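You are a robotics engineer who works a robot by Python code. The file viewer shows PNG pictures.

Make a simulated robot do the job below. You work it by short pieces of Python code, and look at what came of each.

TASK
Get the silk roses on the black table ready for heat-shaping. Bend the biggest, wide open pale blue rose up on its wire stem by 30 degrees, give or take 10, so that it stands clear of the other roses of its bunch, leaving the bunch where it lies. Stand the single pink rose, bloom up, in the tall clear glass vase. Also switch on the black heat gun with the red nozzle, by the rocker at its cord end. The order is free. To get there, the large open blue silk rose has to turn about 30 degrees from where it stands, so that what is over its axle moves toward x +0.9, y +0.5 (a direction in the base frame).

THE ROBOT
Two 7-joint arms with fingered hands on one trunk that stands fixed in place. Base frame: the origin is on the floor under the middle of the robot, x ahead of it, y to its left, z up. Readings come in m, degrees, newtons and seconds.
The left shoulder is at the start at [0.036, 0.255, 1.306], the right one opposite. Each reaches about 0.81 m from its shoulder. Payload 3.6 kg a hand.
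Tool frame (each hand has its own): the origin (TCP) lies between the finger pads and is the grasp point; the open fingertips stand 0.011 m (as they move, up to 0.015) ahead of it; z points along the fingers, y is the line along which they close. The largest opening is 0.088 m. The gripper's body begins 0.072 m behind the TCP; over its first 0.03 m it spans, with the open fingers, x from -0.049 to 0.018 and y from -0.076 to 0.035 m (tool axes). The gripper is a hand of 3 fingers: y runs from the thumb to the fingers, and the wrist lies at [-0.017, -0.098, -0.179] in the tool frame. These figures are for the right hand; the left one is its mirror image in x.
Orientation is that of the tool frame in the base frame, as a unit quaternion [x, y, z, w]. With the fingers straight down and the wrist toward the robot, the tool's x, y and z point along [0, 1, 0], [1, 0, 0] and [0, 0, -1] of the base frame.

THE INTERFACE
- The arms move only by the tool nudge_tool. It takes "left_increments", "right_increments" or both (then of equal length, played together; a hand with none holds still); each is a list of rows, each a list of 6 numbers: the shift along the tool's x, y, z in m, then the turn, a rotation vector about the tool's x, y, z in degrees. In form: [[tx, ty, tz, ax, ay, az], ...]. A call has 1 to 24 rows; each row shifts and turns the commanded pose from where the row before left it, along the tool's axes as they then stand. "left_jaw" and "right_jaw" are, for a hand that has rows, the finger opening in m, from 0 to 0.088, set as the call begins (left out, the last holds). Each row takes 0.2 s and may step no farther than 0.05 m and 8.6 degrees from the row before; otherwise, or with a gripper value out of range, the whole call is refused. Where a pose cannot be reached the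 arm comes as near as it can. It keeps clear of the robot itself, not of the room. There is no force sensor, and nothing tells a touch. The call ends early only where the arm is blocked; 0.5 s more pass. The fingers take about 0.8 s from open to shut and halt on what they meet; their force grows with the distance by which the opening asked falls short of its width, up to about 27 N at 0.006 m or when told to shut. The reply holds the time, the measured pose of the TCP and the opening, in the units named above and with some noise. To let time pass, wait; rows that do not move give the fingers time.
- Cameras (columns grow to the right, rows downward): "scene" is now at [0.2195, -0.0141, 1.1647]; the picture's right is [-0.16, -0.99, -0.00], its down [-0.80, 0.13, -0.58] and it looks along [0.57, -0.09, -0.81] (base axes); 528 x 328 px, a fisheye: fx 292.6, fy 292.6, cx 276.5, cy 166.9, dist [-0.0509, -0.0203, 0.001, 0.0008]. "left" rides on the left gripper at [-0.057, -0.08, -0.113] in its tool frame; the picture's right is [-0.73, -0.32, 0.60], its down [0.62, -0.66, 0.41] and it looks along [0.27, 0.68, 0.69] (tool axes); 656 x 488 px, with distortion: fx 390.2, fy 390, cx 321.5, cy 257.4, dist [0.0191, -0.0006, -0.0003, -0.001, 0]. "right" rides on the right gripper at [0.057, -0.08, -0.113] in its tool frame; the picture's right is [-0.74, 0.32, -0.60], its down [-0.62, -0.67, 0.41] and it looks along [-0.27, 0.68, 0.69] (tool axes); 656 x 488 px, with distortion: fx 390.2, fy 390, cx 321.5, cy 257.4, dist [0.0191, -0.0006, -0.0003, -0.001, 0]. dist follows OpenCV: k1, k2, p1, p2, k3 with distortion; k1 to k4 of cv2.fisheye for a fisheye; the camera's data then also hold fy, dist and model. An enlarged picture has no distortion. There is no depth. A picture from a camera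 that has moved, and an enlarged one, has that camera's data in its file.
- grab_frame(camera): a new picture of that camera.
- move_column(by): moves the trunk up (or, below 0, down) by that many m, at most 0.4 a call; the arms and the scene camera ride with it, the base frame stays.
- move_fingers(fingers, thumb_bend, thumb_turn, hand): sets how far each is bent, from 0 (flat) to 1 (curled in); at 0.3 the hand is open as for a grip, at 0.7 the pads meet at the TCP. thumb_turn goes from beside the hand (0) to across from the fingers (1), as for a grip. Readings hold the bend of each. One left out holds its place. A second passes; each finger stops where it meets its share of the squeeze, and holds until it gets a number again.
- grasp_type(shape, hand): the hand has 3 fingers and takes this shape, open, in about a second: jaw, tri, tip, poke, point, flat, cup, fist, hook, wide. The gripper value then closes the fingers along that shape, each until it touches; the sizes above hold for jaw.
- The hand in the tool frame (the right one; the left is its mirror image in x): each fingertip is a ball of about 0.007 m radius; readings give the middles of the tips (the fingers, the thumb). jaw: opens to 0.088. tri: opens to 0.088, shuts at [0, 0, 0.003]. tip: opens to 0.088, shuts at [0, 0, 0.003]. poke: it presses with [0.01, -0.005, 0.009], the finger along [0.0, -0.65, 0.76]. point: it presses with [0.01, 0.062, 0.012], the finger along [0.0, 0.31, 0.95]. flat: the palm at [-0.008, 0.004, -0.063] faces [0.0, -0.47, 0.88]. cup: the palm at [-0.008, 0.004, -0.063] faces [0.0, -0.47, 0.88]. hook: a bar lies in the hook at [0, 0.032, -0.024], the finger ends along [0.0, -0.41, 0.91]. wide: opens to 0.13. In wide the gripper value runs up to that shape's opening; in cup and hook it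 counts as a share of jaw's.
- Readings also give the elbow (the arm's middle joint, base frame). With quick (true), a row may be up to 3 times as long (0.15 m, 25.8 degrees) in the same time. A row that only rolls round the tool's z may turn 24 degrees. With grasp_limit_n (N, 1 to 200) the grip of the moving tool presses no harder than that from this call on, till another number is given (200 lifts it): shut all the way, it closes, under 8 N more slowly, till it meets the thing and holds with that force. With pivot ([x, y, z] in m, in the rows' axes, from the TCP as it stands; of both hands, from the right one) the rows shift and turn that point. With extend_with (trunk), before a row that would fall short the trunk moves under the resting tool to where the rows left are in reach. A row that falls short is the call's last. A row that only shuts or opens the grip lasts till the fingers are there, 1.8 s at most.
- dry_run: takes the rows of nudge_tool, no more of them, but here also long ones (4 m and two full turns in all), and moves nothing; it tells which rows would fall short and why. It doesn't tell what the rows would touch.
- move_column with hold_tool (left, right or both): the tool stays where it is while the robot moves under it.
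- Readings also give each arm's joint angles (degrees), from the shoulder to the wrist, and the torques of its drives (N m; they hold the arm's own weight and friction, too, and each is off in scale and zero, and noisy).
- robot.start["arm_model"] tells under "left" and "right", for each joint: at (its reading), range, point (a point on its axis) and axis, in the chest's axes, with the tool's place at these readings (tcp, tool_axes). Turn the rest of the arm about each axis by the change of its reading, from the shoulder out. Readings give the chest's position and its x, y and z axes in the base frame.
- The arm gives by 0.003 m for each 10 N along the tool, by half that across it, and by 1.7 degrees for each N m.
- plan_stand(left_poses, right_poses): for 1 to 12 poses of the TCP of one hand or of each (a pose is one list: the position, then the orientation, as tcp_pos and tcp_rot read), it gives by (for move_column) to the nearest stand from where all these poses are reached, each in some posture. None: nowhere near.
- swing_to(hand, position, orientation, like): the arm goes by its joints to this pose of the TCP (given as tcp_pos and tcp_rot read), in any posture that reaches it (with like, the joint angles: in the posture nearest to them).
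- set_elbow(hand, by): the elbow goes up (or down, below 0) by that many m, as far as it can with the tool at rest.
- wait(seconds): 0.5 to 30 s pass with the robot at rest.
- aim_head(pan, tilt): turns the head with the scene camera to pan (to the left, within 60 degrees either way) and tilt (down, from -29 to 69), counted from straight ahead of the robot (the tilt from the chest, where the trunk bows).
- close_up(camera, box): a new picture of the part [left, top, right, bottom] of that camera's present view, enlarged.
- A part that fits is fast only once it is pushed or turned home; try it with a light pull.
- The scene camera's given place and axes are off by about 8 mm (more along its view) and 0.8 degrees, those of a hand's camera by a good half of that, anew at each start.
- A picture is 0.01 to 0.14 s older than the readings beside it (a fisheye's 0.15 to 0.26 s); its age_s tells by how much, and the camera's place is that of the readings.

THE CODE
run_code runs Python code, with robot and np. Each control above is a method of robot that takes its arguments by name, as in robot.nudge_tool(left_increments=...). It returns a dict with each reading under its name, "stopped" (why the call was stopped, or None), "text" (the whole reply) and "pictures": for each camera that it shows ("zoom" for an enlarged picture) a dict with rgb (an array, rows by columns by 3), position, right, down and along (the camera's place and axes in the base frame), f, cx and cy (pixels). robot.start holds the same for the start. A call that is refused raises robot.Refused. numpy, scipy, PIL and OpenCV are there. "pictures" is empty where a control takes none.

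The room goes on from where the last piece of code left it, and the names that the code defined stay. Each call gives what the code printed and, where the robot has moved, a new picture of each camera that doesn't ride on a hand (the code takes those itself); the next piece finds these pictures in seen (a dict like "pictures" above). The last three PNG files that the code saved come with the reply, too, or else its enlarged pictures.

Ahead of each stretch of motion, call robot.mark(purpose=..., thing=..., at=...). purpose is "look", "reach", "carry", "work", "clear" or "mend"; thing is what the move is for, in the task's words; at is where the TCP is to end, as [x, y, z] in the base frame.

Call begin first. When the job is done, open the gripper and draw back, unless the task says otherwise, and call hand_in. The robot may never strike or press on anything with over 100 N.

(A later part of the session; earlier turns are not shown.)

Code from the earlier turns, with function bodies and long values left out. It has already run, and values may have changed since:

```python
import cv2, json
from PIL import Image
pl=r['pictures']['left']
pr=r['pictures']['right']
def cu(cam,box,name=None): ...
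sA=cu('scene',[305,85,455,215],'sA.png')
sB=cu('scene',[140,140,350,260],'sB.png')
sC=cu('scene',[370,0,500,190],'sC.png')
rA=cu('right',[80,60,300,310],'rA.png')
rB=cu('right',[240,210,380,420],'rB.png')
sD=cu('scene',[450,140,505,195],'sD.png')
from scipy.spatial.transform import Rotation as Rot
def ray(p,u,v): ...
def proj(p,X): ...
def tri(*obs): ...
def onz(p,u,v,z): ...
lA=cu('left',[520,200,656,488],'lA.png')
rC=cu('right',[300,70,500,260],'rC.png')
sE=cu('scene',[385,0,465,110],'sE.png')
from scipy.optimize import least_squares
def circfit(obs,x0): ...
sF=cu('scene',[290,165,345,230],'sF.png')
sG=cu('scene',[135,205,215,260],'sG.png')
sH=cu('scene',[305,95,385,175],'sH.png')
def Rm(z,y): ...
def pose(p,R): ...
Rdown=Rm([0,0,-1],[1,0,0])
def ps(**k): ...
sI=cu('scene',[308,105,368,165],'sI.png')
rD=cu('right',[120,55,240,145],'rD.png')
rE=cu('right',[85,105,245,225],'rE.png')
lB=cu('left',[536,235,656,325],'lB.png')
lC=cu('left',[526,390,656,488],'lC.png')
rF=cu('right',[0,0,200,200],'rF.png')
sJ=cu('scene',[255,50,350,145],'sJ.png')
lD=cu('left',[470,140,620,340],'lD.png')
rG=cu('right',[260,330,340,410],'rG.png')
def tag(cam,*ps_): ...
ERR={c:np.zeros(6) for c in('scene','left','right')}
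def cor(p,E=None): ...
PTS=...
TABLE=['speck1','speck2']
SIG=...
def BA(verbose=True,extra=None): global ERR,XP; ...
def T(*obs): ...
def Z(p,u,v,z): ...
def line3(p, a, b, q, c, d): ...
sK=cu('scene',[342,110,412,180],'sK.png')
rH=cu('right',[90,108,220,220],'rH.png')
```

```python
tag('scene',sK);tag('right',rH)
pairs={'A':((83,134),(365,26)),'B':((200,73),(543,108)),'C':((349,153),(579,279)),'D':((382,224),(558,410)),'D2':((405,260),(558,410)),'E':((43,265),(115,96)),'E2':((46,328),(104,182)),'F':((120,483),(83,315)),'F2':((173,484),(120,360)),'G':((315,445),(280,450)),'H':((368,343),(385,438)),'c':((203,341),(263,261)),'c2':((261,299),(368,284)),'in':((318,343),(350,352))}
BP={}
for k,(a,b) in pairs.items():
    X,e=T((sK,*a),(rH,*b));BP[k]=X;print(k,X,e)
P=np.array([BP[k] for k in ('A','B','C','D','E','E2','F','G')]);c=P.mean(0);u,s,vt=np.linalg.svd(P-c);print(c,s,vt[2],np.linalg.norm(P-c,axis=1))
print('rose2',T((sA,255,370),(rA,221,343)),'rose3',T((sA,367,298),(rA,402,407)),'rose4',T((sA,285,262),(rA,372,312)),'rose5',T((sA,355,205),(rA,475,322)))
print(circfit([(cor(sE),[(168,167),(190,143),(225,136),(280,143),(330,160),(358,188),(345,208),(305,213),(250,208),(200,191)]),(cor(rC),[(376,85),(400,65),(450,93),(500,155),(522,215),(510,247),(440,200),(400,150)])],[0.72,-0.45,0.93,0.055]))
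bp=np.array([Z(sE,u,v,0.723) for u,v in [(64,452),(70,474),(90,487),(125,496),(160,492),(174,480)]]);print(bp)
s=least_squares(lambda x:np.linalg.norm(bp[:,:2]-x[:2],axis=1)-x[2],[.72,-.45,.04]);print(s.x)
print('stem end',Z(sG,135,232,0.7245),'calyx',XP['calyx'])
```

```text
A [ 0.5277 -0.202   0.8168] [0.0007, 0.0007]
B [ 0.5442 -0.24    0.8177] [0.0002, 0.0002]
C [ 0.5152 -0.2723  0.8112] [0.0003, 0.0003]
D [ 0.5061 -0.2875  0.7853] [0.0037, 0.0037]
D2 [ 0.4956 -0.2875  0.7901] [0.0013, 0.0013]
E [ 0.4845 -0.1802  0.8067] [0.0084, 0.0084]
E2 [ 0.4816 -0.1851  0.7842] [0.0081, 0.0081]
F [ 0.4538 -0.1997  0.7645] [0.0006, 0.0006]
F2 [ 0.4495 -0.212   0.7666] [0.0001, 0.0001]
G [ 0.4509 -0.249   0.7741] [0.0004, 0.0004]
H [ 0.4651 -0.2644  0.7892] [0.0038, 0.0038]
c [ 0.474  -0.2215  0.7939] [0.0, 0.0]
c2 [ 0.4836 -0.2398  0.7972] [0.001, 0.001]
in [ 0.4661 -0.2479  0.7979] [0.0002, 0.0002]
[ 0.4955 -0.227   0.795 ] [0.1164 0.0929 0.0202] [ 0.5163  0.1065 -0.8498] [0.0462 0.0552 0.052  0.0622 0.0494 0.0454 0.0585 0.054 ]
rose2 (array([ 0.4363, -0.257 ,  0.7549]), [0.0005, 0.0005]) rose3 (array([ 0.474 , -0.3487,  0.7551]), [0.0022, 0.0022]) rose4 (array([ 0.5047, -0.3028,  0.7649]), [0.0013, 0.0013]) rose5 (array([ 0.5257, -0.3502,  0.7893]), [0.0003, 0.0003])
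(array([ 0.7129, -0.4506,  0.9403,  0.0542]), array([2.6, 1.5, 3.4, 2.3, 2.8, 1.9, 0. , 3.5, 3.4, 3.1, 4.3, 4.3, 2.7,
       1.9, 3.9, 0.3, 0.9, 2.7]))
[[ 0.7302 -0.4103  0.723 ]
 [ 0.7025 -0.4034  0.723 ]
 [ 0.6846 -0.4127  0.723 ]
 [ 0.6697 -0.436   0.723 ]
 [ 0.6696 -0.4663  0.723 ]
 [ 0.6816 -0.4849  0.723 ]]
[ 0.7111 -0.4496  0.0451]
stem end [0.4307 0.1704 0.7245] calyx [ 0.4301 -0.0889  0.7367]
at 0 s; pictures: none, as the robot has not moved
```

```python
def Rvase(yaw,tilt=0):
    a=np.radians(yaw);d=[np.cos(a),np.sin(a),0];l=np.array([-np.sin(a),np.cos(a),0])
    return Rot.from_rotvec(l*np.radians(tilt))*Rm(d,l)
dd=np.array([0.877,0.48,0]);ax=np.array([-0.48,0.877,0])
def Rbloom(t,s=1):
    z=dd*np.sin(np.radians(t))+np.array([0,0,-np.cos(np.radians(t))]); return Rm(z,s*ax)
G=np.array([0.43,-0.059,0.737])
for yaw in (-20,-35,-50,-65):
    P=[pose(G,Rdown),pose([0.712,-0.45,1.20],Rvase(yaw)),pose([0.712,-0.45,0.965],Rvase(yaw,5))]
    print(yaw,ps(right_poses=P),ps(right_poses=P[1:2]),ps(right_poses=P[2:]))
for s in (1,-1): print('bloom',s,ps(right_poses=[pose([0.4955,-0.227,0.79],Rbloom(30,s)),pose([0.543,-0.202,0.864],Rbloom(0,s))]))
AM=robot.start['arm_model']
def fk(side,q,chest):
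    m=AM[side];R=np.eye(3);t=np.zeros(3);pts=[]
    for i in range(7):
        p=np.array(m['point'][i]);a=np.array(m['axis'][i]);Ri=Rot.from_rotvec(a/np.linalg.norm(a)*np.radians(q[i]-m['at'][i])).as_matrix()
        pts.append(R@p+t); t=t+R@(p-Ri@p);R=R@Ri
    cp,cA=chest;cA=np.array(cA).T
    return cp+cA@(R@np.array(m['tcp'])+t),Rot.from_matrix(cA@R@np.array(m['tool_axes']).T),[cp+cA@p for p in pts]
st=robot.start
ch=(np.array(st['chest position']),st['chest axes'])
x,R,pts=fk('right',st['right_joint angles'],ch);print(x,R.as_quat(),np.array(pts))
print('leaf2',[Z(sB,u,v,0.722) for u,v in [(220,302),(238,316),(293,356),(268,310),(245,347)]])
print('right shelf',T((sC,415,262),(pr,488,372)))
```

```text
-20 by: -0.3 by: -0.2 by: -0.3
-35 by: -0.2 by: -0.1 by: -0.2
-50 by: -0.2 by: -0.1 by: -0.2
-65 by: -0.2 by: -0.2 by: -0.2
bloom 1 by: -0.3
bloom -1 by: -0.1
[ 0.303 -0.362  1.005] [ 0.7072  0.707  -0.0007  0.0002] [[ 0.0355 -0.1867  1.3068]
 [ 0.0355 -0.2547  1.3069]
 [ 0.0014 -0.3279  1.2596]
 [-0.0512 -0.5051  1.1395]
 [ 0.0412 -0.4772  1.1426]
 [ 0.2053 -0.3785  1.184 ]
 [ 0.2383 -0.3786  1.1401]]
leaf2 [array([0.4313, 0.0452, 0.722 ]), array([0.4182, 0.0329, 0.722 ]), array([ 0.3822, -0.0029,  0.722 ]), array([0.4193, 0.0111, 0.722 ]), array([0.3942, 0.0296, 0.722 ])]
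right shelf (array([ 0.555 , -0.6665,  0.8684]), [0.0393, 0.0393])
at 0 s; pictures: scene
```

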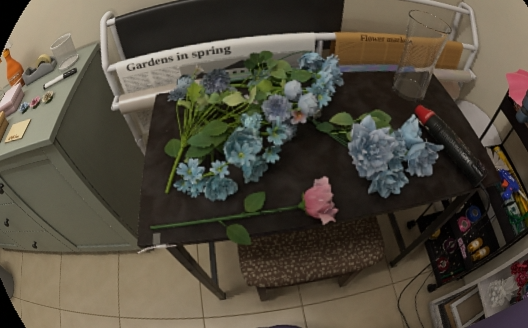

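```python
from scipy.spatial.transform import Slerp
from scipy.interpolate import CubicSpline, PchipInterpolator
LAST=robot.start
def cur(side,r=None):
    r=r or LAST; return np.array(r[side+'_tcp_pos']),Rot.from_quat(r[side+'_tcp_rot'])
def ease(n):
    t=np.arange(1,n+1)/n
    s=t*t*(3-2*t); return 0.35*t+0.65*s
def path(way,n):
    # way: list of (pos,Rot); smooth curve through them, n poses
    P=np.array([w[0] for w in way],float);Rs=Rot.concatenate([w[1] for w in way])
    seg=[max(np.linalg.norm(P[i+1]-P[i])/0.05,(Rs[i].inv()*Rs[i+1]).magnitude()/np.radians(8.6),1e-3) for i in range(len(P)-1)]
    u=np.concatenate([[0],np.cumsum(seg)]);u/=u[-1];s=np.clip(ease(n),0,1)
    f=PchipInterpolator(u,P) if len(P)>2 else (lambda s:P[0]+np.outer(s,P[1]-P[0]))
    return list(zip(f(s),Slerp(u,Rs)(s)))
def rows(p0,R0,poses):
    out=[]
    for p,R in poses:
        out.append([float(v) for v in np.concatenate([R0.inv().apply(p-p0),np.degrees((R0.inv()*R).as_rotvec())])]);p0,R0=p,R
    return out
def mk(side,way,n,start=None):
    p0,R0=start or cur(side); rw=rows(p0,R0,path([(p0,R0)]+[(np.array(p,float),R) for p,R in way],n));a=np.array(rw)
    print(side,'max step',np.linalg.norm(a[:,:3],axis=1).max().round(4),np.linalg.norm(a[:,3:],axis=1).max().round(2));return rw
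def show(r):
    global LAST; LAST=r
    print('t',r['time_s'],'stopped',r['stopped'])
    for s in('left','right'): print(s,r[s+'_tcp_pos'],r[s+'_tcp_rot'],'w',r[s+'_width'],'q',r[s+'_joint angles'],'elb',r[s+'_elbow'],'tq',r[s+'_joint torques'])
    print('chest',r['chest position'],r['chest axes'][0]); return r
def grab(cam,name=None):
    p=robot.grab_frame(camera=cam)['pictures'][cam];p['cam']=cam
    if name: Image.fromarray(p['rgb']).save(name)
    return p
def cu(cam,box,name=None):
    z=robot.close_up(camera=cam,box=[int(b) for b in box])['pictures']['zoom'];z['cam']=cam
    if name: Image.fromarray(z['rgb']).save(name)
    return z
s0=robot.start['pictures']['scene'];s0['cam']='scene'
print('cabinet',Z(s0,135,250,0),[Z(s0,100,42,z) for z in(0.8,0.9)],[Z(s0,50,148,z) for z in(0.8,0.9)])
RL=Rot.from_euler('z',-35,degrees=True)*Rot.from_euler('y',-25,degrees=True)*Rdown
Lr=mk('left',[([0.44,0.17,1.20],RL)],12)
Rr=mk('right',[([0.425,-0.06,1.02],Rdown)],12)
print(robot.dry_run(left_increments=Lr,right_increments=Rr)['text'])
```

```text
cabinet [0.68   0.5565 0.    ] [array([1.0666, 0.4336, 0.8   ]), array([0.8341, 0.3111, 0.9   ])] [array([0.6037, 0.4267, 0.8   ]), array([0.4975, 0.3061, 0.9   ])]
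left max step 0.0224 4.71
right max step 0.0358 0.02
right hand would fall short: row 2, 4 (row 2: joint 4 at its end (1 is at the shoulder); short by 0.021 m and 0.0 degrees; another posture of the arm reaches the last pose; with extend_with the robot looks for a place from which the rows are in reach)
left fingertips at the last pose, as now bent (base frame): [[0.472, 0.137, 1.22], [0.483, 0.153, 1.22], [0.401, 0.199, 1.179]]
right fingertips at the last pose, as now bent (base frame): [[0.476, -0.049, 1.018], [0.476, -0.069, 1.018], [0.374, -0.059, 1.02]]
at 0 s; pictures: scene
```

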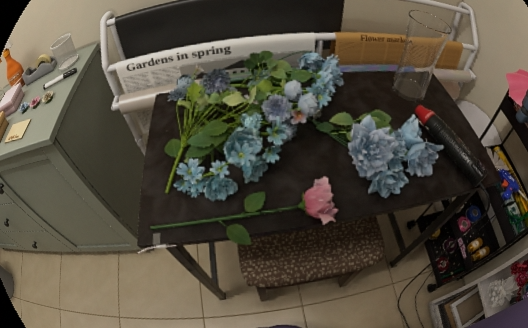

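```python
Rr=mk('right',[([0.375,-0.28,1.005],Rdown),([0.428,-0.06,1.02],Rdown)],12)
print(robot.dry_run(left_increments=Lr,right_increments=Rr)['text'])
```

```text
right max step 0.0359 0.05
every row is in reach
left fingertips at the last pose, as now bent (base frame): [[0.472, 0.137, 1.22], [0.483, 0.153, 1.22], [0.401, 0.199, 1.179]]
right fingertips at the last pose, as now bent (base frame): [[0.479, -0.049, 1.018], [0.479, -0.069, 1.018], [0.377, -0.059, 1.02]]
at 0 s; pictures: scene
```

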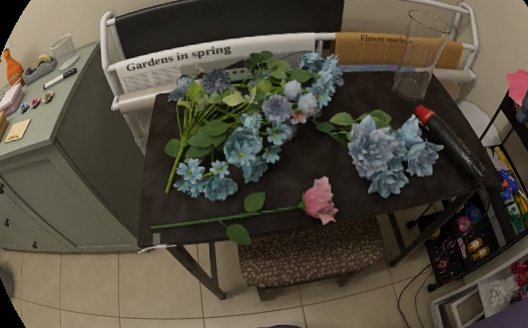

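```python
robot.mark(purpose='reach',thing='single pink rose',at=[0.43,-0.059,0.737])
show(robot.nudge_tool(left_increments=Lr,right_increments=Rr,right_jaw=0.05))
r1=grab('right','r1.png');l1=grab('left','l1.png')
```

```text
t 3.6 stopped None
left [0.4376, 0.1726, 1.2004] [0.865, 0.452, 0.102, 0.191] w 0.0877 q [47.0, 55.4, -33.1, 136.9, 52.6, -64.9, 31.7] elb [0.1899, 0.5037, 1.188] tq [8.08, 4.45, 4.28, 0.54, -0.25, 0.65, 0.01]
right [0.4277, -0.0593, 1.0202] [0.706, 0.708, 0.0, 0.0] w 0.0486 q [32.8, 11.3, -48.2, 118.6, 2.7, -105.8, 49.8] elb [0.2105, -0.2946, 1.0472] tq [10.49, -1.19, 2.83, 4.76, -0.34, 0.26, -0.02]
chest [0.0185, 0.0018, 1.3055] [0.9991, 0.0, -0.0432]
at 4 s; pictures: scene, r1.png, l1.png
```

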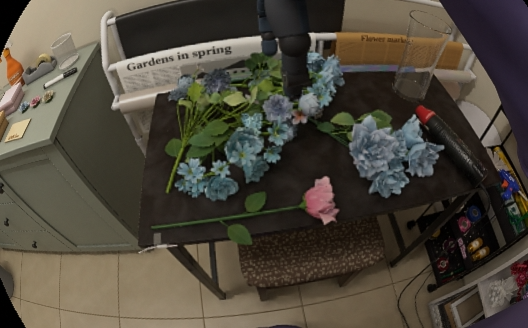

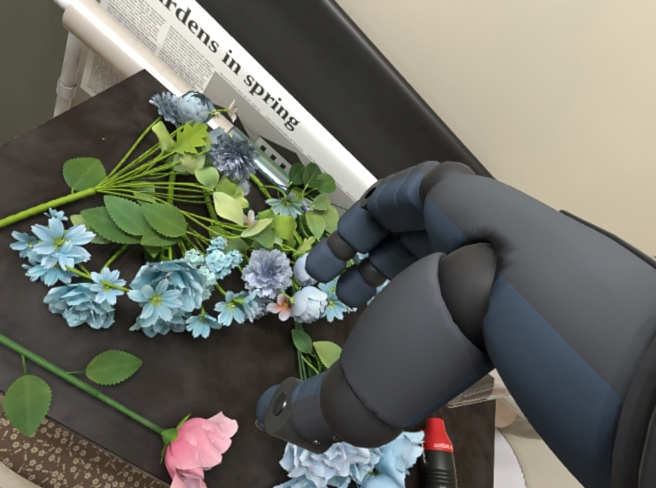

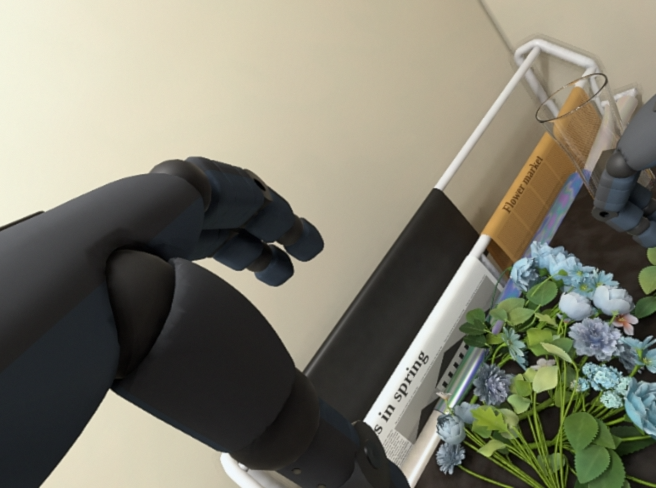

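```python
r1a=cu('right',[60,340,256,488],'r1a.png')
r1b=cu('right',[230,270,390,390],'r1b.png')
l1a=cu('left',[510,50,656,160],'l1a.png')
r1c=cu('right',[0,320,160,440])
```

```text
at 4 s; pictures: r1a.png, r1b.png, l1a.png
```

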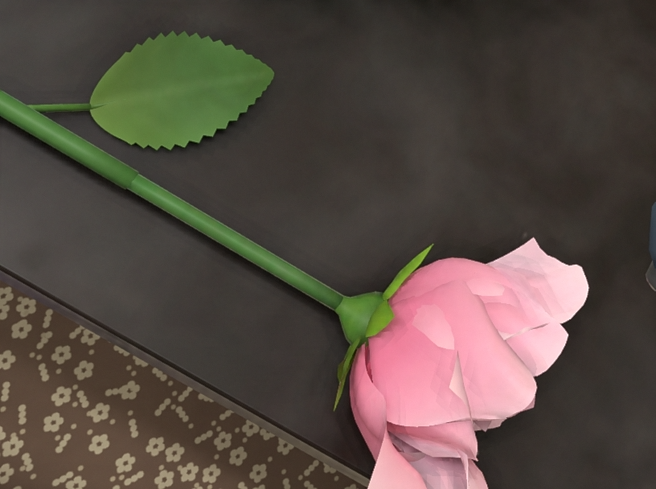

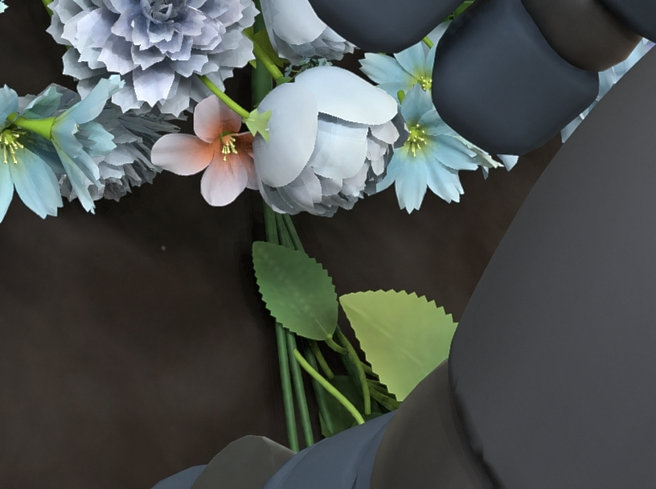

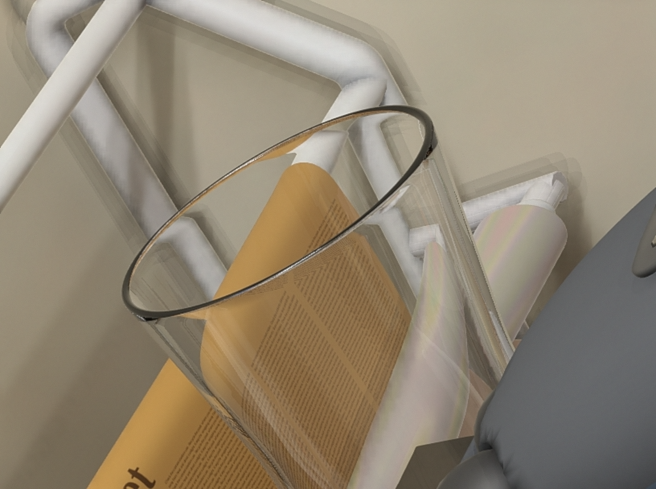

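```python
PTS['speck1'].append((r1b,163,247));PTS['leaftip'].append((r1b,339,296));PTS['sleaftip'].append((r1b,253,242));PTS['cosmos'].append((r1b,415,138));PTS['peach'].append((r1b,229,144))
PTS['stalkroot'].append((r1b,296,352));PTS['pinkpetal'].append((r1a,533,238));PTS['sepal'].append((r1a,433,244));PTS['calyx'].append((r1a,340,304));PTS['pleaftip'].append((r1a,274,73));PTS['pleafbase'].append((r1a,90,107))
PTS['sepal2']=[(sF,201,388),(r1a,334,411)]
BA()
VOBS=[(sE,[(168,167),(190,143),(225,136),(280,143),(330,160),(358,188),(345,208),(305,213),(250,208),(200,191)]),(rC,[(376,85),(400,65),(450,93),(500,155),(522,215),(510,247),(440,200),(400,150)]),(l1a,[(123,295),(150,319),(250,288),(350,232),(437,138),(400,106),(300,138),(180,211)])]
print(circfit([(cor(p),q) for p,q in VOBS],[0.712,-0.45,0.94,0.055]))
robot.mark(purpose='reach',thing='single pink rose',at=[0.43,-0.059,0.737])
show(robot.move_column(by=-0.2))
r2=grab('right','r2.png');l2=grab('left','l2.png')
```

```text
scene [ 0.0011  0.003  -0.0028] [-0.1872  0.2968 -0.0496]
left [ 0.0003 -0.0024  0.0052] [ 0.1726 -0.0703 -0.2074]
right [-0.0009 -0.0005 -0.0069] [-0.1051 -0.0559 -0.3331]
speck1 [ 0.5919 -0.1414  0.717 ] [np.float64(1.3), np.float64(1.3), np.float64(0.6), np.float64(1.0)]
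speck2 [ 0.7208 -0.2691  0.717 ] [np.float64(0.3), np.float64(0.2)]
leaftip [ 0.5892 -0.1835  0.7594] [np.float64(1.0), np.float64(0.1), np.float64(0.7), np.float64(1.5)]
sleaftip [ 0.6081 -0.1645  0.7254] [np.float64(0.7), np.float64(0.6), np.float64(0.7)]
cosmos [ 0.6319 -0.1721  0.788 ] [np.float64(1.3), np.float64(0.3), np.float64(1.6), np.float64(1.0)]
peach [ 0.5895 -0.1211  0.7856] [np.float64(1.9), np.float64(0.2), np.float64(1.4), np.float64(0.2)]
pinkpetal [ 0.4681 -0.1243  0.7511] [np.float64(1.0), np.float64(0.2), np.float64(0.7), np.float64(1.4)]
sepal [ 0.4546 -0.1014  0.7404] [np.float64(2.1), np.float64(0.3), np.float64(6.1), np.float64(0.9)]
calyx [ 0.4308 -0.0887  0.7337] [np.float64(0.2), np.float64(0.6), np.float64(0.6)]
pleaftip [ 0.478  -0.0378  0.7171] [np.float64(0.9), np.float64(1.1), np.float64(0.5)]
pleafbase [ 0.443  -0.0032  0.7201] [np.float64(1.4), np.float64(0.7), np.float64(1.1)]
I [ 0.4283 -0.4847  0.7732] [np.float64(0.0), np.float64(0.0)]
O [ 0.4172 -0.4886  0.7706] [np.float64(0.7), np.float64(0.6)]
wire1 [ 0.5909 -0.405   0.7414] [np.float64(0.6), np.float64(0.6)]
junction [ 0.6343 -0.1549  0.7266] [np.float64(0.1), np.float64(0.1)]
petalA [ 0.5299 -0.2024  0.8131] [np.float64(1.8), np.float64(1.3)]
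petalB [ 0.546  -0.2406  0.8151] [np.float64(1.5), np.float64(1.1)]
bcentre [ 0.4804 -0.2301  0.7952] [np.float64(3.2), np.float64(1.7)]
leafstalk [ 0.5635 -0.2135  0.7503] [np.float64(1.3), np.float64(0.8)]
stalkroot [ 0.5822 -0.19    0.7316] [np.float64(0.4), np.float64(1.2), np.float64(1.7)]
sepal2 [ 0.407  -0.101   0.7413] [np.float64(0.2), np.float64(0.2)]
(array([ 0.7155, -0.4525,  0.94  ,  0.0545]), array([6.9, 1.3, 0.7, 2.6, 2.7, 3.2, 1.6, 0.4, 1.4, 2.2, 4. , 3.1, 1.3,
       0.3, 2. , 1.4, 2.6, 1.5, 1. , 1.4, 7.1, 4.3, 1. , 4. , 1.5, 5. ]))
t 6.6 stopped None
left [0.4506, 0.1721, 0.9825] [0.867, 0.456, 0.082, 0.184] w 0.0877 q [46.6, 57.0, -27.4, 144.1, 52.2, -67.5, 34.5] elb [0.2146, 0.51, 0.975] tq [6.65, 5.12, 3.58, 0.24, -0.35, 0.72, -0.05]
right [0.4287, -0.058, 0.8215] [0.707, 0.708, -0.001, -0.001] w 0.0486 q [24.5, 0.2, -40.8, 128.1, -15.3, -109.8, 33.3] elb [0.1872, -0.2378, 0.8046] tq [7.19, -2.77, 1.17, 4.48, -0.2, 0.45, 0.09]
chest [0.0702, 0.0007, 1.1071] [0.9841, -0.0001, -0.1774]
at 7 s; pictures: scene, r2.png, l2.png
```

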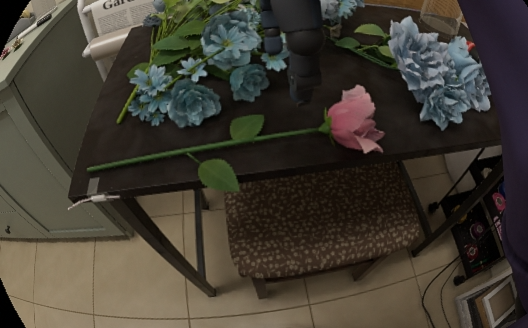

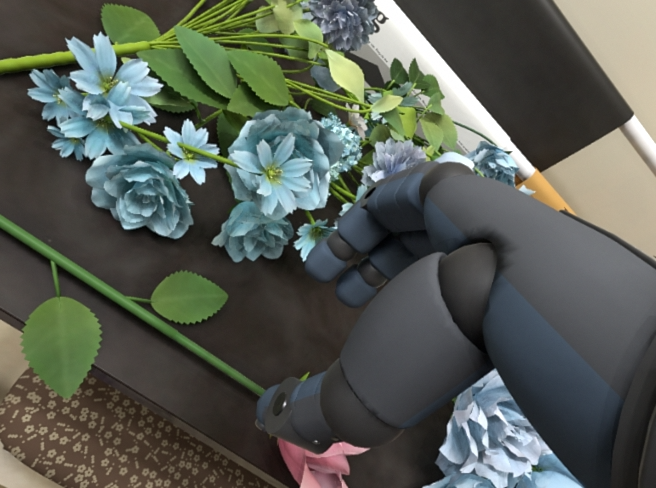

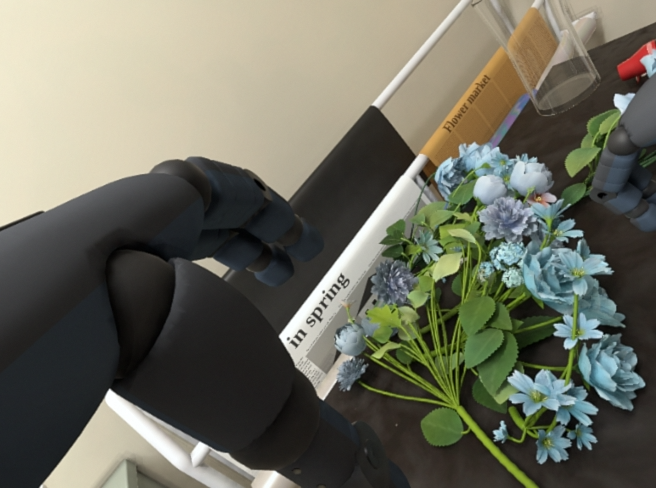

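```python
s2=seen['scene'];s2['cam']='scene'
print({k:v for k,v in s2.items() if k!='rgb'})
s2a=cu('scene',[255,50,390,160],'s2a.png')
r2a=cu('right',[10,220,290,430],'r2a.png')
s2b=cu('scene',[70,100,270,215],'s2b.png')
print(LAST['right_fingertips'])
```

```text
{'position': array([ 0.247 , -0.0119,  0.95  ]), 'right': array([-0.1606, -0.987 ,  0.0012]), 'down': array([-0.8035,  0.13  , -0.581 ]), 'along': array([ 0.5733, -0.0943, -0.8139]), 'f': 292.6, 'cx': 276.5, 'cy': 166.9, 'fy': 292.6, 'dist': array([-0.0509, -0.0203,  0.001 ,  0.0008]), 'model': 'fisheye', 'age_s': 0.215, 'cam': 'scene'}
[[0.0103, 0.032, 0.0027], [-0.0109, 0.0319, 0.0025], [-0.0006, -0.0328, 0.002]]
at 7 s; pictures: s2a.png, r2a.png, s2b.png
```

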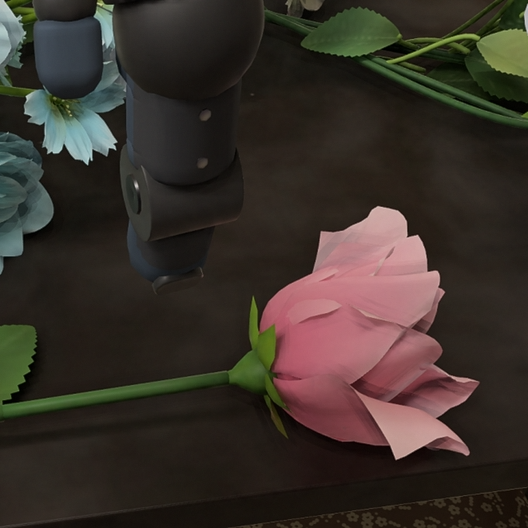

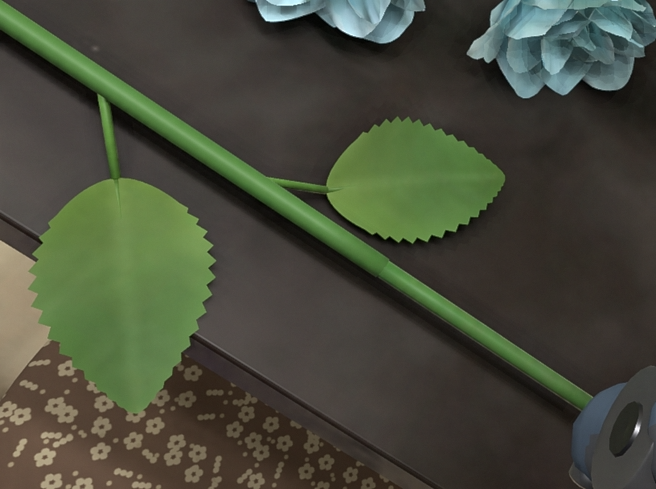

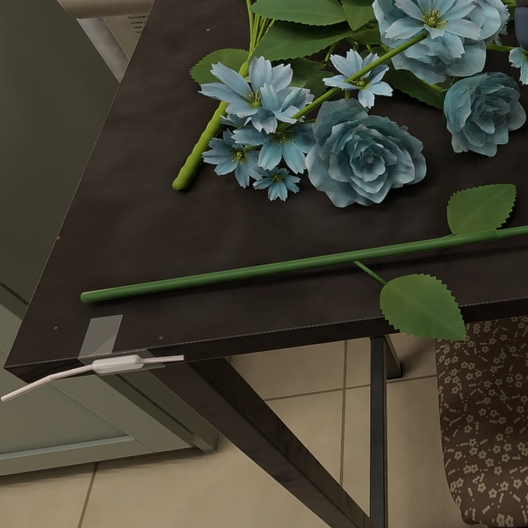

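```python
s2c=cu('scene',[330,5,460,135],'s2c.png')
l2a=cu('left',[480,0,656,132],'l2a.png')
r2b=cu('right',[230,170,410,330],'r2b.png')
```

```text
at 7 s; pictures: s2c.png, l2a.png, r2b.png
```

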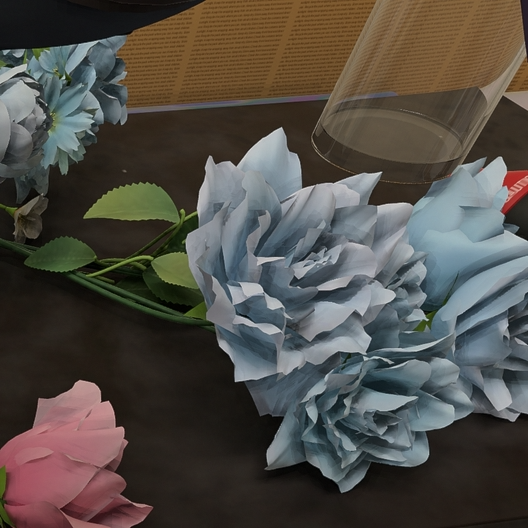

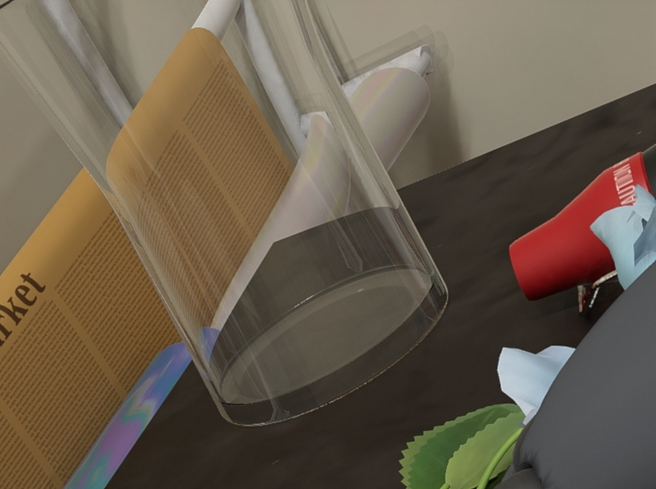

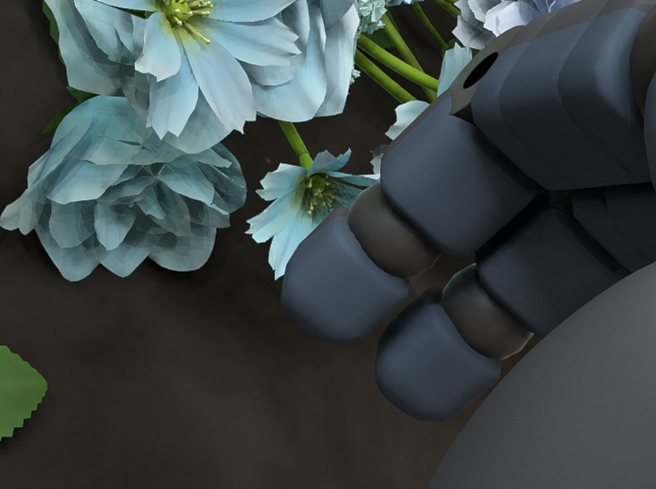

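```python
PTS['speck1'].append((s2a,251,94));PTS['speck2'].append((s2c,125,171))
PTS['leaftip'].append((s2c,83,218));PTS['sleaftip'].append((s2a,300,45));PTS['stalkroot'].append((s2a,388,62));PTS['leafstalk'].append((s2a,479,37))
PTS['pinkpetal'].append((s2a,321,232));PTS['sepal']=[o for o in PTS['sepal'] if o[0] is not rF]+[(s2a,253,296)];PTS['calyx'].append((s2a,229,377));PTS['sepal2'].append((s2a,287,438))
PTS['pleaftip']+=[(r2a,506,178),(s2b,515,185)];PTS['pleafbase'].append((r2a,327,191))
PTS['petalA'].append((s2c,210,155));PTS['petalB'].append((s2c,281,127))
PTS['petalC']=[(sK,349,153),(rH,579,279),(s2c,382,172)]
PTS['petalF']=[(sK,120,483),(rH,83,315),(s2c,236,381)]
PTS['step']=[(r1a,134,182),(r2a,385,269),(s2a,3,411)]
PTS['l2base']=[(r2a,117,179),(s2b,385,284),(sB,238,316)]
PTS['l2tip']=[(r2a,137,414),(s2b,465,338),(sB,293,356)]
PTS['end']=[(sG,135,232),(s2b,83,297)]
PTS['speck3']=[(sG,96,281),(s2b,55,327)];PTS['speck4']=[(sG,259,297),(s2b,167,338)];PTS['speck5']=[(sG,68,119),(s2b,58,237)]
PTS['cornerFL']=[(sG,31,347),(s2b,4,367)]
PTS['cornerBR']=[(sE,227,385),(l2a,274,241),(l1a,416,447)]
TABLE=['speck1','speck2','speck3','speck4','speck5']
BA()
p,R=cur('right');tips=[p+R.apply(t) for t in LAST['right_fingertips']]
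def mark(p_,Xs,name,rad=0.007,c=True):
    im=p_['rgb'].copy();q=cor(p_) if c else p_
    for X in Xs:
        uv=proj(q,X)[0];d=np.linalg.norm(X-q['position'])
        cv2.circle(im,(int(round(uv[0])),int(round(uv[1]))),max(2,int(p_['f']*rad/d)),(255,0,0),1);cv2.circle(im,(int(round(uv[0])),int(round(uv[1]))),1,(255,255,0),-1)
    Image.fromarray(im).save(name)
mark(r2b,tips,'m1.png');mark(s2a,tips,'m2.png');mark(r2a,tips,'m3.png')
```

```text
scene [ 0.0024  0.0041 -0.0016] [-0.0759  0.0936 -0.0417]
left [-0.001  -0.0018  0.0058] [ 0.0302  0.0181 -0.2877]
right [-0.0003  0.0003 -0.0082] [ 0.0644 -0.2067 -0.34  ]
speck1 [ 0.5904 -0.1399  0.7188] [np.float64(1.4), np.float64(0.7), np.float64(1.2), np.float64(1.7), np.float64(0.5)]
speck2 [ 0.7188 -0.2669  0.7189] [np.float64(0.8), np.float64(0.3), np.float64(0.7)]
leaftip [ 0.588  -0.182   0.7607] [np.float64(1.0), np.float64(0.2), np.float64(0.7), np.float64(1.9), np.float64(0.2)]
sleaftip [ 0.6062 -0.1627  0.7279] [np.float64(0.3), np.float64(1.2), np.float64(1.4), np.float64(0.4)]
cosmos [ 0.6305 -0.1706  0.7893] [np.float64(1.9), np.float64(0.7), np.float64(1.9), np.float64(0.5)]
peach [ 0.588  -0.1197  0.7872] [np.float64(1.0), np.float64(0.1), np.float64(1.2), np.float64(0.7)]
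pinkpetal [ 0.467  -0.1232  0.7528] [np.float64(1.2), np.float64(0.3), np.float64(0.7), np.float64(1.1), np.float64(0.4)]
sepal [ 0.4534 -0.1003  0.7434] [np.float64(1.2), np.float64(0.1), np.float64(0.7), np.float64(0.1)]
calyx [ 0.4298 -0.0878  0.7361] [np.float64(0.2), np.float64(0.9), np.float64(0.4), np.float64(0.6)]
pleaftip [ 0.4768 -0.0371  0.7184] [np.float64(1.0), np.float64(1.9), np.float64(0.5), np.float64(0.4), np.float64(1.7)]
pleafbase [ 0.4417 -0.0024  0.7226] [np.float64(0.9), np.float64(1.4), np.float64(0.7), np.float64(0.7)]
I [ 0.4303 -0.486   0.7696] [np.float64(0.3), np.float64(0.3)]
O [ 0.4192 -0.49    0.7668] [np.float64(1.2), np.float64(1.0)]
wire1 [ 0.592  -0.404   0.7402] [np.float64(0.8), np.float64(0.7)]
junction [ 0.6326 -0.1533  0.7284] [np.float64(0.1), np.float64(0.1)]
petalA [ 0.529 -0.201  0.814] [np.float64(0.8), np.float64(1.3), np.float64(0.6)]
petalB [ 0.5456 -0.2393  0.8155] [np.float64(2.4), np.float64(1.7), np.float64(0.1)]
bcentre [ 0.4799 -0.2288  0.7954] [np.float64(3.0), np.float64(1.6)]
leafstalk [ 0.5624 -0.2119  0.7516] [np.float64(1.6), np.float64(1.1), np.float64(0.2)]
stalkroot [ 0.5808 -0.1885  0.7335] [np.float64(1.1), np.float64(1.3), np.float64(0.8), np.float64(1.2)]
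sepal2 [ 0.4093 -0.1019  0.7311] [np.float64(9.5), np.float64(7.2), np.float64(6.5)]
petalC [ 0.5168 -0.2718  0.8081] [np.float64(0.8), np.float64(0.7), np.float64(0.4)]
petalF [ 0.4539 -0.1987  0.7623] [np.float64(1.1), np.float64(0.6), np.float64(0.8)]
step [ 0.4297 -0.0232  0.7333] [np.float64(1.3), np.float64(0.7), np.float64(0.2)]
l2base [0.4183 0.0328 0.7199] [np.float64(0.7), np.float64(0.8), np.float64(1.1)]
l2tip [ 0.3834 -0.0019  0.7175] [np.float64(0.4), np.float64(0.5), np.float64(0.4)]
end [0.4289 0.1699 0.7253] [np.float64(0.5), np.float64(0.5)]
speck3 [0.4182 0.1826 0.7189] [np.float64(0.9), np.float64(0.9)]
speck4 [0.4049 0.133  0.7188] [np.float64(2.9), np.float64(3.6)]
speck5 [0.4753 0.1981 0.7189] [np.float64(0.7), np.float64(0.8)]
cornerFL [0.4004 0.1988 0.7188] [np.float64(0.7), np.float64(0.6)]
cornerBR [ 0.8069 -0.6034  0.7141] [np.float64(0.3), np.float64(2.7), np.float64(3.5)]
at 7 s; pictures: m1.png, m2.png, m3.png
```

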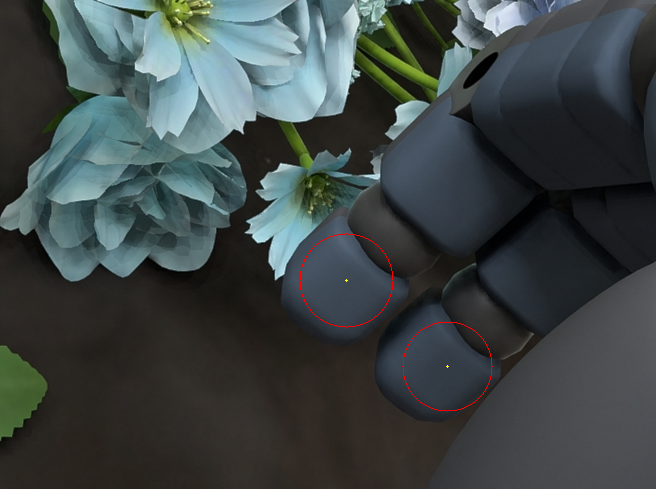

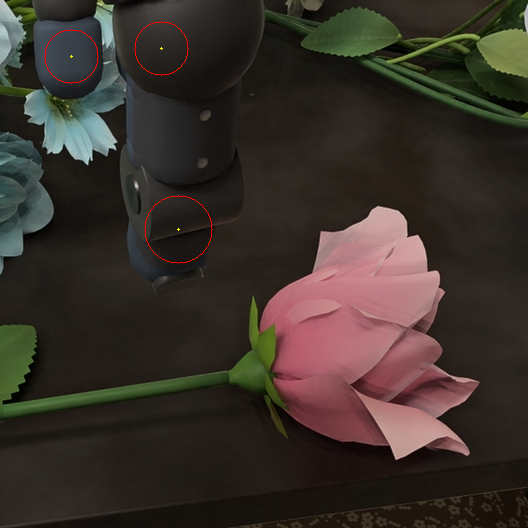

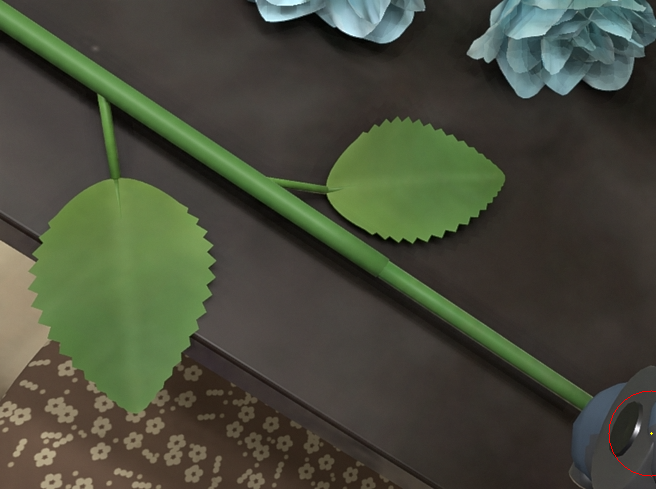

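```python
G=np.array([0.430,-0.064,0.7345])
Rr=mk('right',[(G,Rdown)],6)
d=robot.dry_run(right_increments=Rr)['text'];print(d)
if 'every row' in d:
    robot.mark(purpose='reach',thing='single pink rose',at=G.tolist())
    show(robot.nudge_tool(right_increments=Rr,right_jaw=0.036))
    r3=grab('right','r3.png'); s3a=cu('scene',[260,70,390,180],'s3a.png')
```

```text
right max step 0.0187 0.04
every row is in reach
right fingertips at the last pose, as now bent (base frame): [[0.461, -0.055, 0.731], [0.461, -0.075, 0.731], [0.396, -0.065, 0.732]]
t 8.2 stopped None
left [0.4509, 0.1727, 0.9825] [0.867, 0.456, 0.081, 0.183] w 0.0877 q [46.6, 56.9, -27.4, 144.0, 52.2, -67.5, 34.4] elb [0.2182, 0.5091, 0.9715] tq [7.1, 5.6, 3.83, 0.48, -0.25, 0.61, 0.02]
right [0.4297, -0.0624, 0.7338] [0.707, 0.708, 0.0, 0.004] w 0.0333 q [19.2, 9.3, -45.1, 119.7, -13.7, -93.2, 43.4] elb [0.1601, -0.2835, 0.8008] tq [6.39, -1.89, 1.44, 5.55, -0.31, 0.39, -0.03]
chest [0.0706, 0.0006, 1.1067] [0.984, -0.0001, -0.178]
at 8 s; pictures: scene, r3.png, s3a.png
```

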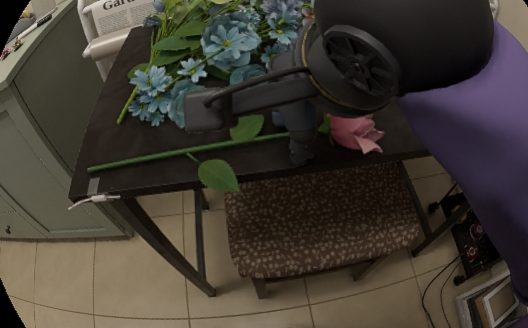

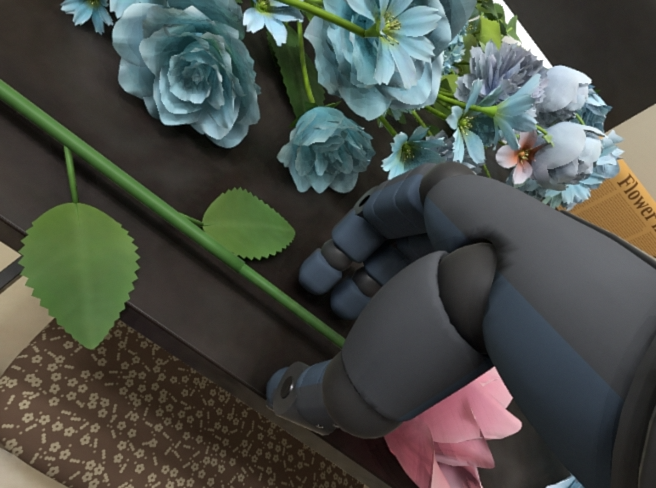

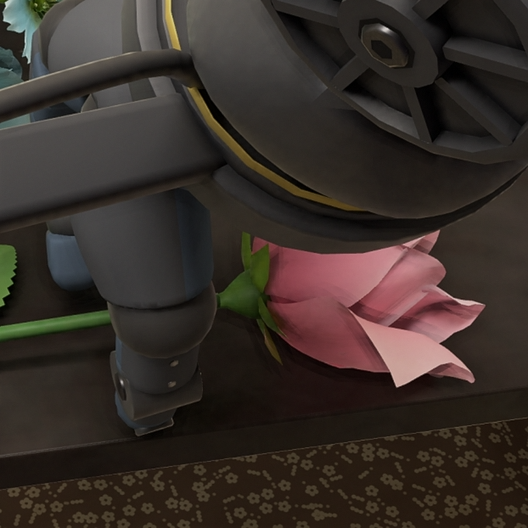

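```python
show(robot.nudge_tool(right_increments=[[0,0,0,0,0,0]],right_jaw=0.0))
print(LAST['right_fingertips'],LAST['right_bend'])
r4=grab('right','r4.png'); r4a=cu('right',[220,240,420,420],'r4a.png')
```

```text
t 9.9 stopped None
left [0.4509, 0.1727, 0.9824] [0.867, 0.456, 0.081, 0.183] w 0.0877 q [46.6, 56.9, -27.4, 144.0, 52.1, -67.5, 34.4] elb [0.2182, 0.5091, 0.9715] tq [7.0, 5.68, 3.64, 0.47, -0.24, 0.63, 0.01]
right [0.4296, -0.0625, 0.7339] [0.707, 0.708, 0.0, 0.003] w 0.0 q [19.2, 9.2, -45.0, 119.8, -13.7, -93.3, 43.3] elb [0.1573, -0.283, 0.8001] tq [6.7, -2.14, 1.24, 5.58, -0.37, 0.37, 0.03]
chest [0.0706, 0.0006, 1.1067] [0.984, -0.0001, -0.1779]
[[0.0095, 0.0051, 0.0027], [-0.0104, 0.0059, 0.0033], [0.0, -0.0028, 0.0018]] [0.71, 0.7, 1.0]
at 10 s; pictures: scene, r4.png, r4a.png
```

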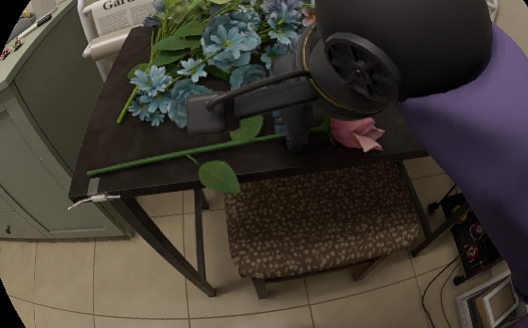

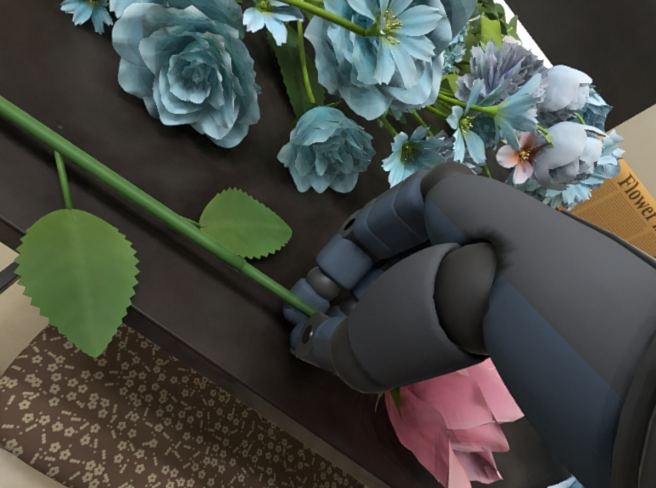

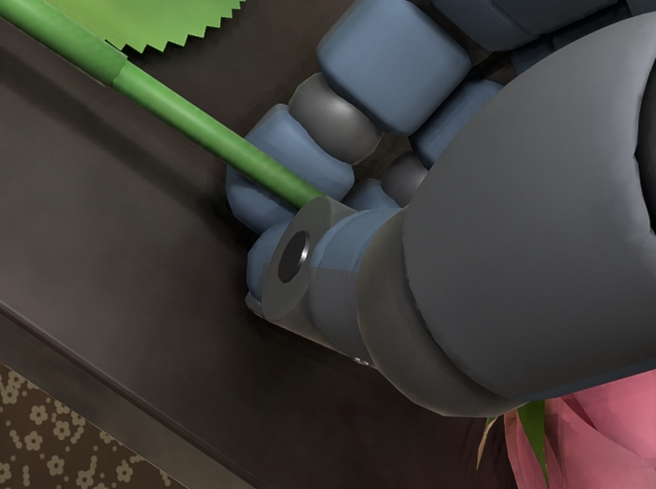

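```python
robot.mark(purpose='carry',thing='single pink rose',at=[0.712,-0.45,0.97])
p,R=cur('right')
show(robot.nudge_tool(right_increments=mk('right',[(p+[0.003,-0.003,0.06],R)],5)))
r5=grab('right','r5.png'); s5=seen['scene']; s5a=cu('scene',[40,20,400,220],'s5a.png');print(LAST['right_fingertips'],LAST['right_bend'])
```

```text
right max step 0.0158 0.0
t 11.4 stopped None
left [0.4509, 0.1728, 0.9823] [0.867, 0.456, 0.081, 0.183] w 0.0877 q [46.6, 56.9, -27.4, 144.0, 52.1, -67.5, 34.4] elb [0.2182, 0.5091, 0.9715] tq [6.86, 5.81, 3.75, 0.54, -0.24, 0.64, 0.01]
right [0.432, -0.0678, 0.7938] [0.707, 0.708, 0.0, 0.003] w 0.0 q [24.2, 6.2, -42.7, 126.2, -11.7, -104.6, 38.8] elb [0.1865, -0.2707, 0.8036] tq [7.88, -2.64, 1.34, 4.99, -0.33, 0.32, 0.0]
chest [0.0707, 0.0007, 1.1067] [0.984, -0.0002, -0.178]
[[0.0102, 0.004, 0.0021], [-0.0102, 0.0043, 0.0023], [0.0005, -0.0022, 0.0012]] [0.72, 0.73, 1.0]
at 11 s; pictures: scene, r5.png, s5a.png
```

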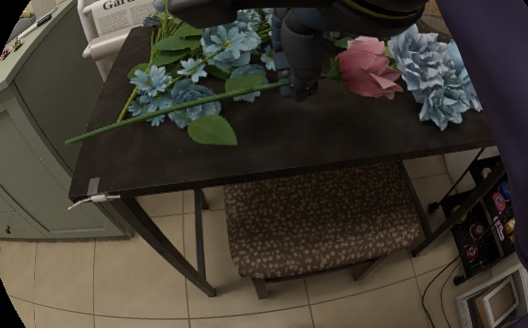

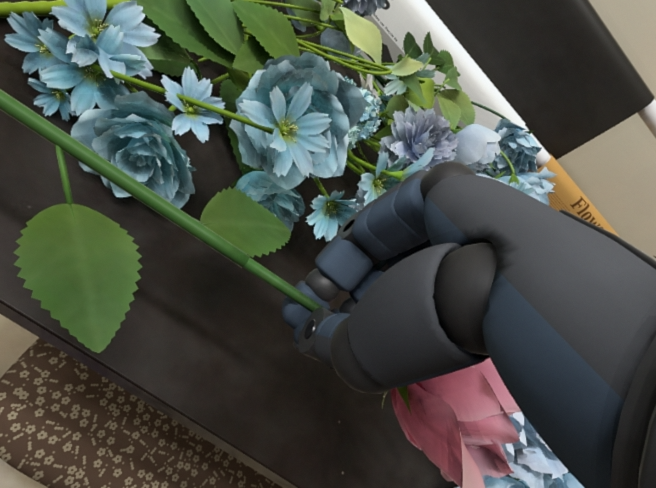

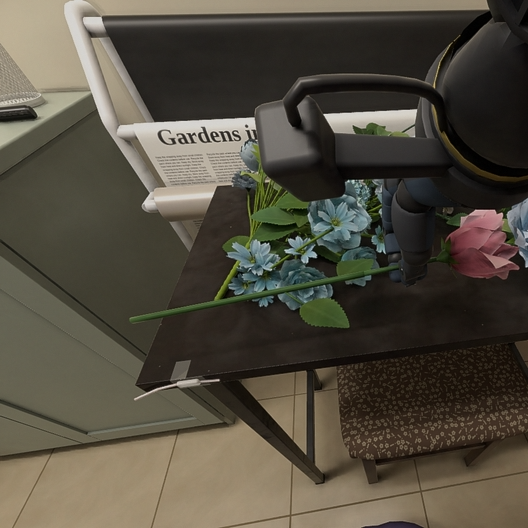

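```python
s5['cam']='scene'
s5b=cu('scene',[170,20,410,160],'s5b.png'); s5c=cu('scene',[50,100,130,170],'s5c.png'); r5a=cu('right',[200,220,400,400],'r5a.png')
```

```text
at 11 s; pictures: s5b.png, s5c.png, r5a.png
```

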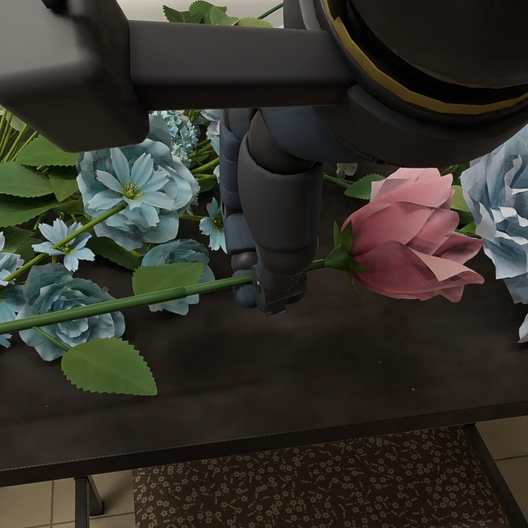

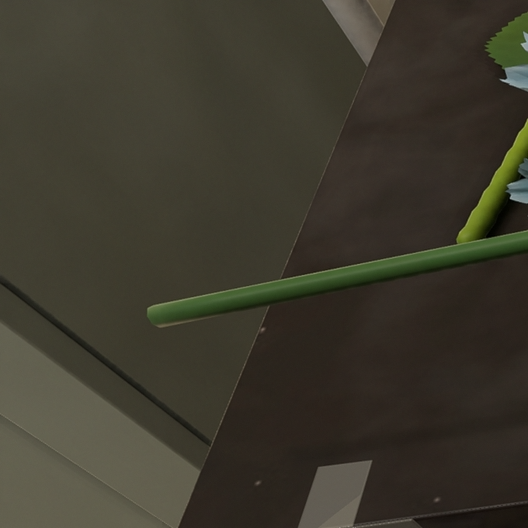

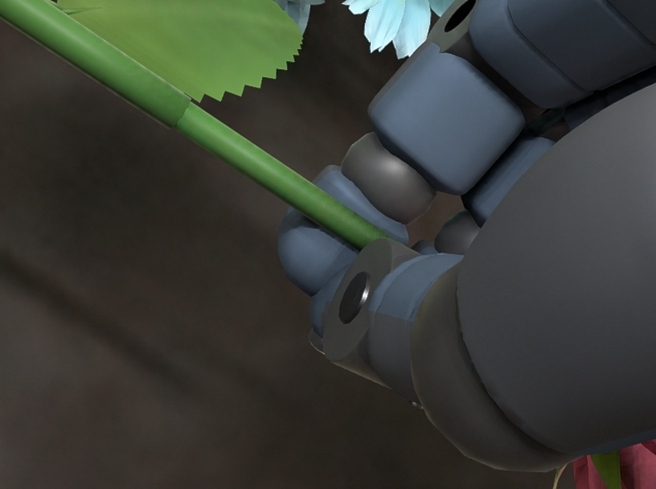

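```python
RM={k:XP[k].copy() for k in('calyx','step','end','l2base','l2tip','pleaftip','pleafbase','pinkpetal','sepal')}
RM['bloom']=np.array([0.428,-0.135,0.745])
def rigid(model,obs,x0=None,c=None):
    c=np.mean(list(model.values()),0) if c is None else c
    obs=[(k,cor(p),u,v) for k,p,u,v in obs]
    def tf(x,X): return Rot.from_rotvec(x[3:]).apply(X-c)+c+x[:3]
    def res(x): return np.concatenate([(proj(p,tf(x,model[k]))[0]-[u,v])/p['f']*1000 for k,p,u,v in obs])
    s=least_squares(res,np.zeros(6) if x0 is None else x0,loss='soft_l1',f_scale=3)
    print('res mrad',np.round(np.linalg.norm(s.fun.reshape(-1,2),axis=1),1))
    return s.x,{k:tf(s.x,X) for k,X in model.items()}
x,W=rigid(RM,[('step',s5b,185,291),('step',r5a,183,113),('calyx',s5b,325,264),('end',s5c,150,316),('l2base',s5b,69,350),('l2tip',s5b,156,395),('pleaftip',s5b,203,263),('l2base',r5,70,204),('l2tip',r5,99,353),('pleaftip',r5,291,232)],np.array([0,0,.06,0,0,0]))
p,R=cur('right');RT={k:R.inv().apply(X-p) for k,X in W.items()}
for k in RT: print(k,RT[k])
print(circfit([(cor(p_),q) for p_,q in VOBS],[0.712,-0.45,0.94,0.055]))
print(circfit([(cor(sE),[(64,452),(70,474),(90,487),(125,496),(160,492),(174,480)]),(cor(s2c),[(312,140),(325,162),(360,176),(400,183),(440,180)]),(cor(l2a),[(220,412),(245,425),(300,417),(380,376),(430,332),(448,300)])],[0.712,-0.45,0.72,0.045]))
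print(circfit([(cor(s2c),[(326,132),(345,115),(390,109),(440,121),(462,145),(440,163),(400,163),(350,152)]),(cor(l2a),[(222,398),(260,335),(330,290),(400,266),(431,280),(410,320),(340,370),(260,402)])],[0.712,-0.45,0.73,0.04]))
```

```text
res mrad [ 3.6 14.   5.1  4.2  1.8  2.4  9.5 14.5  0.9 10.5]
calyx [-0.0223  0.0058 -0.0033]
step [0.0422 0.002  0.0008]
end [ 0.2346 -0.0097  0.0127]
l2base [ 0.0971 -0.0136  0.0143]
l2tip [ 0.0606 -0.0466  0.0126]
pleaftip [0.0303 0.0482 0.02  ]
pleafbase [0.0632 0.0119 0.0131]
pinkpetal [-0.0553  0.0463 -0.017 ]
sepal [-0.0334  0.0307 -0.0085]
bloom [-0.0693  0.0074 -0.0132]
(array([ 0.7163, -0.4511,  0.9393,  0.0546]), array([6.3, 2.6, 1.8, 3.8, 3.8, 3. , 3.2, 1.7, 2.5, 2.8, 1.7, 1.9, 0.7,
       1.9, 0.1, 1. , 4.6, 0.9, 0.5, 0.8, 6.7, 4.2, 0.7, 3.5, 1. , 4.2]))
(array([ 0.713 , -0.4476,  0.7214,  0.046 ]), array([2.5, 2.1, 1. , 0.5, 0.3, 0.1, 1.8, 0.6, 1. , 1.4, 1.2, 1.8, 1.1,
       1.5, 1.2, 0.2, 0.5]))
(array([ 0.7128, -0.448 ,  0.7313,  0.0429]), array([1.3, 4.6, 1.5, 4.3, 0.5, 1.6, 2. , 0.5, 1.8, 1.7, 1.4, 0.2, 0.1,
       1.2, 0.5, 0.4]))
at 11 s; pictures: none, as the robot has not moved
```

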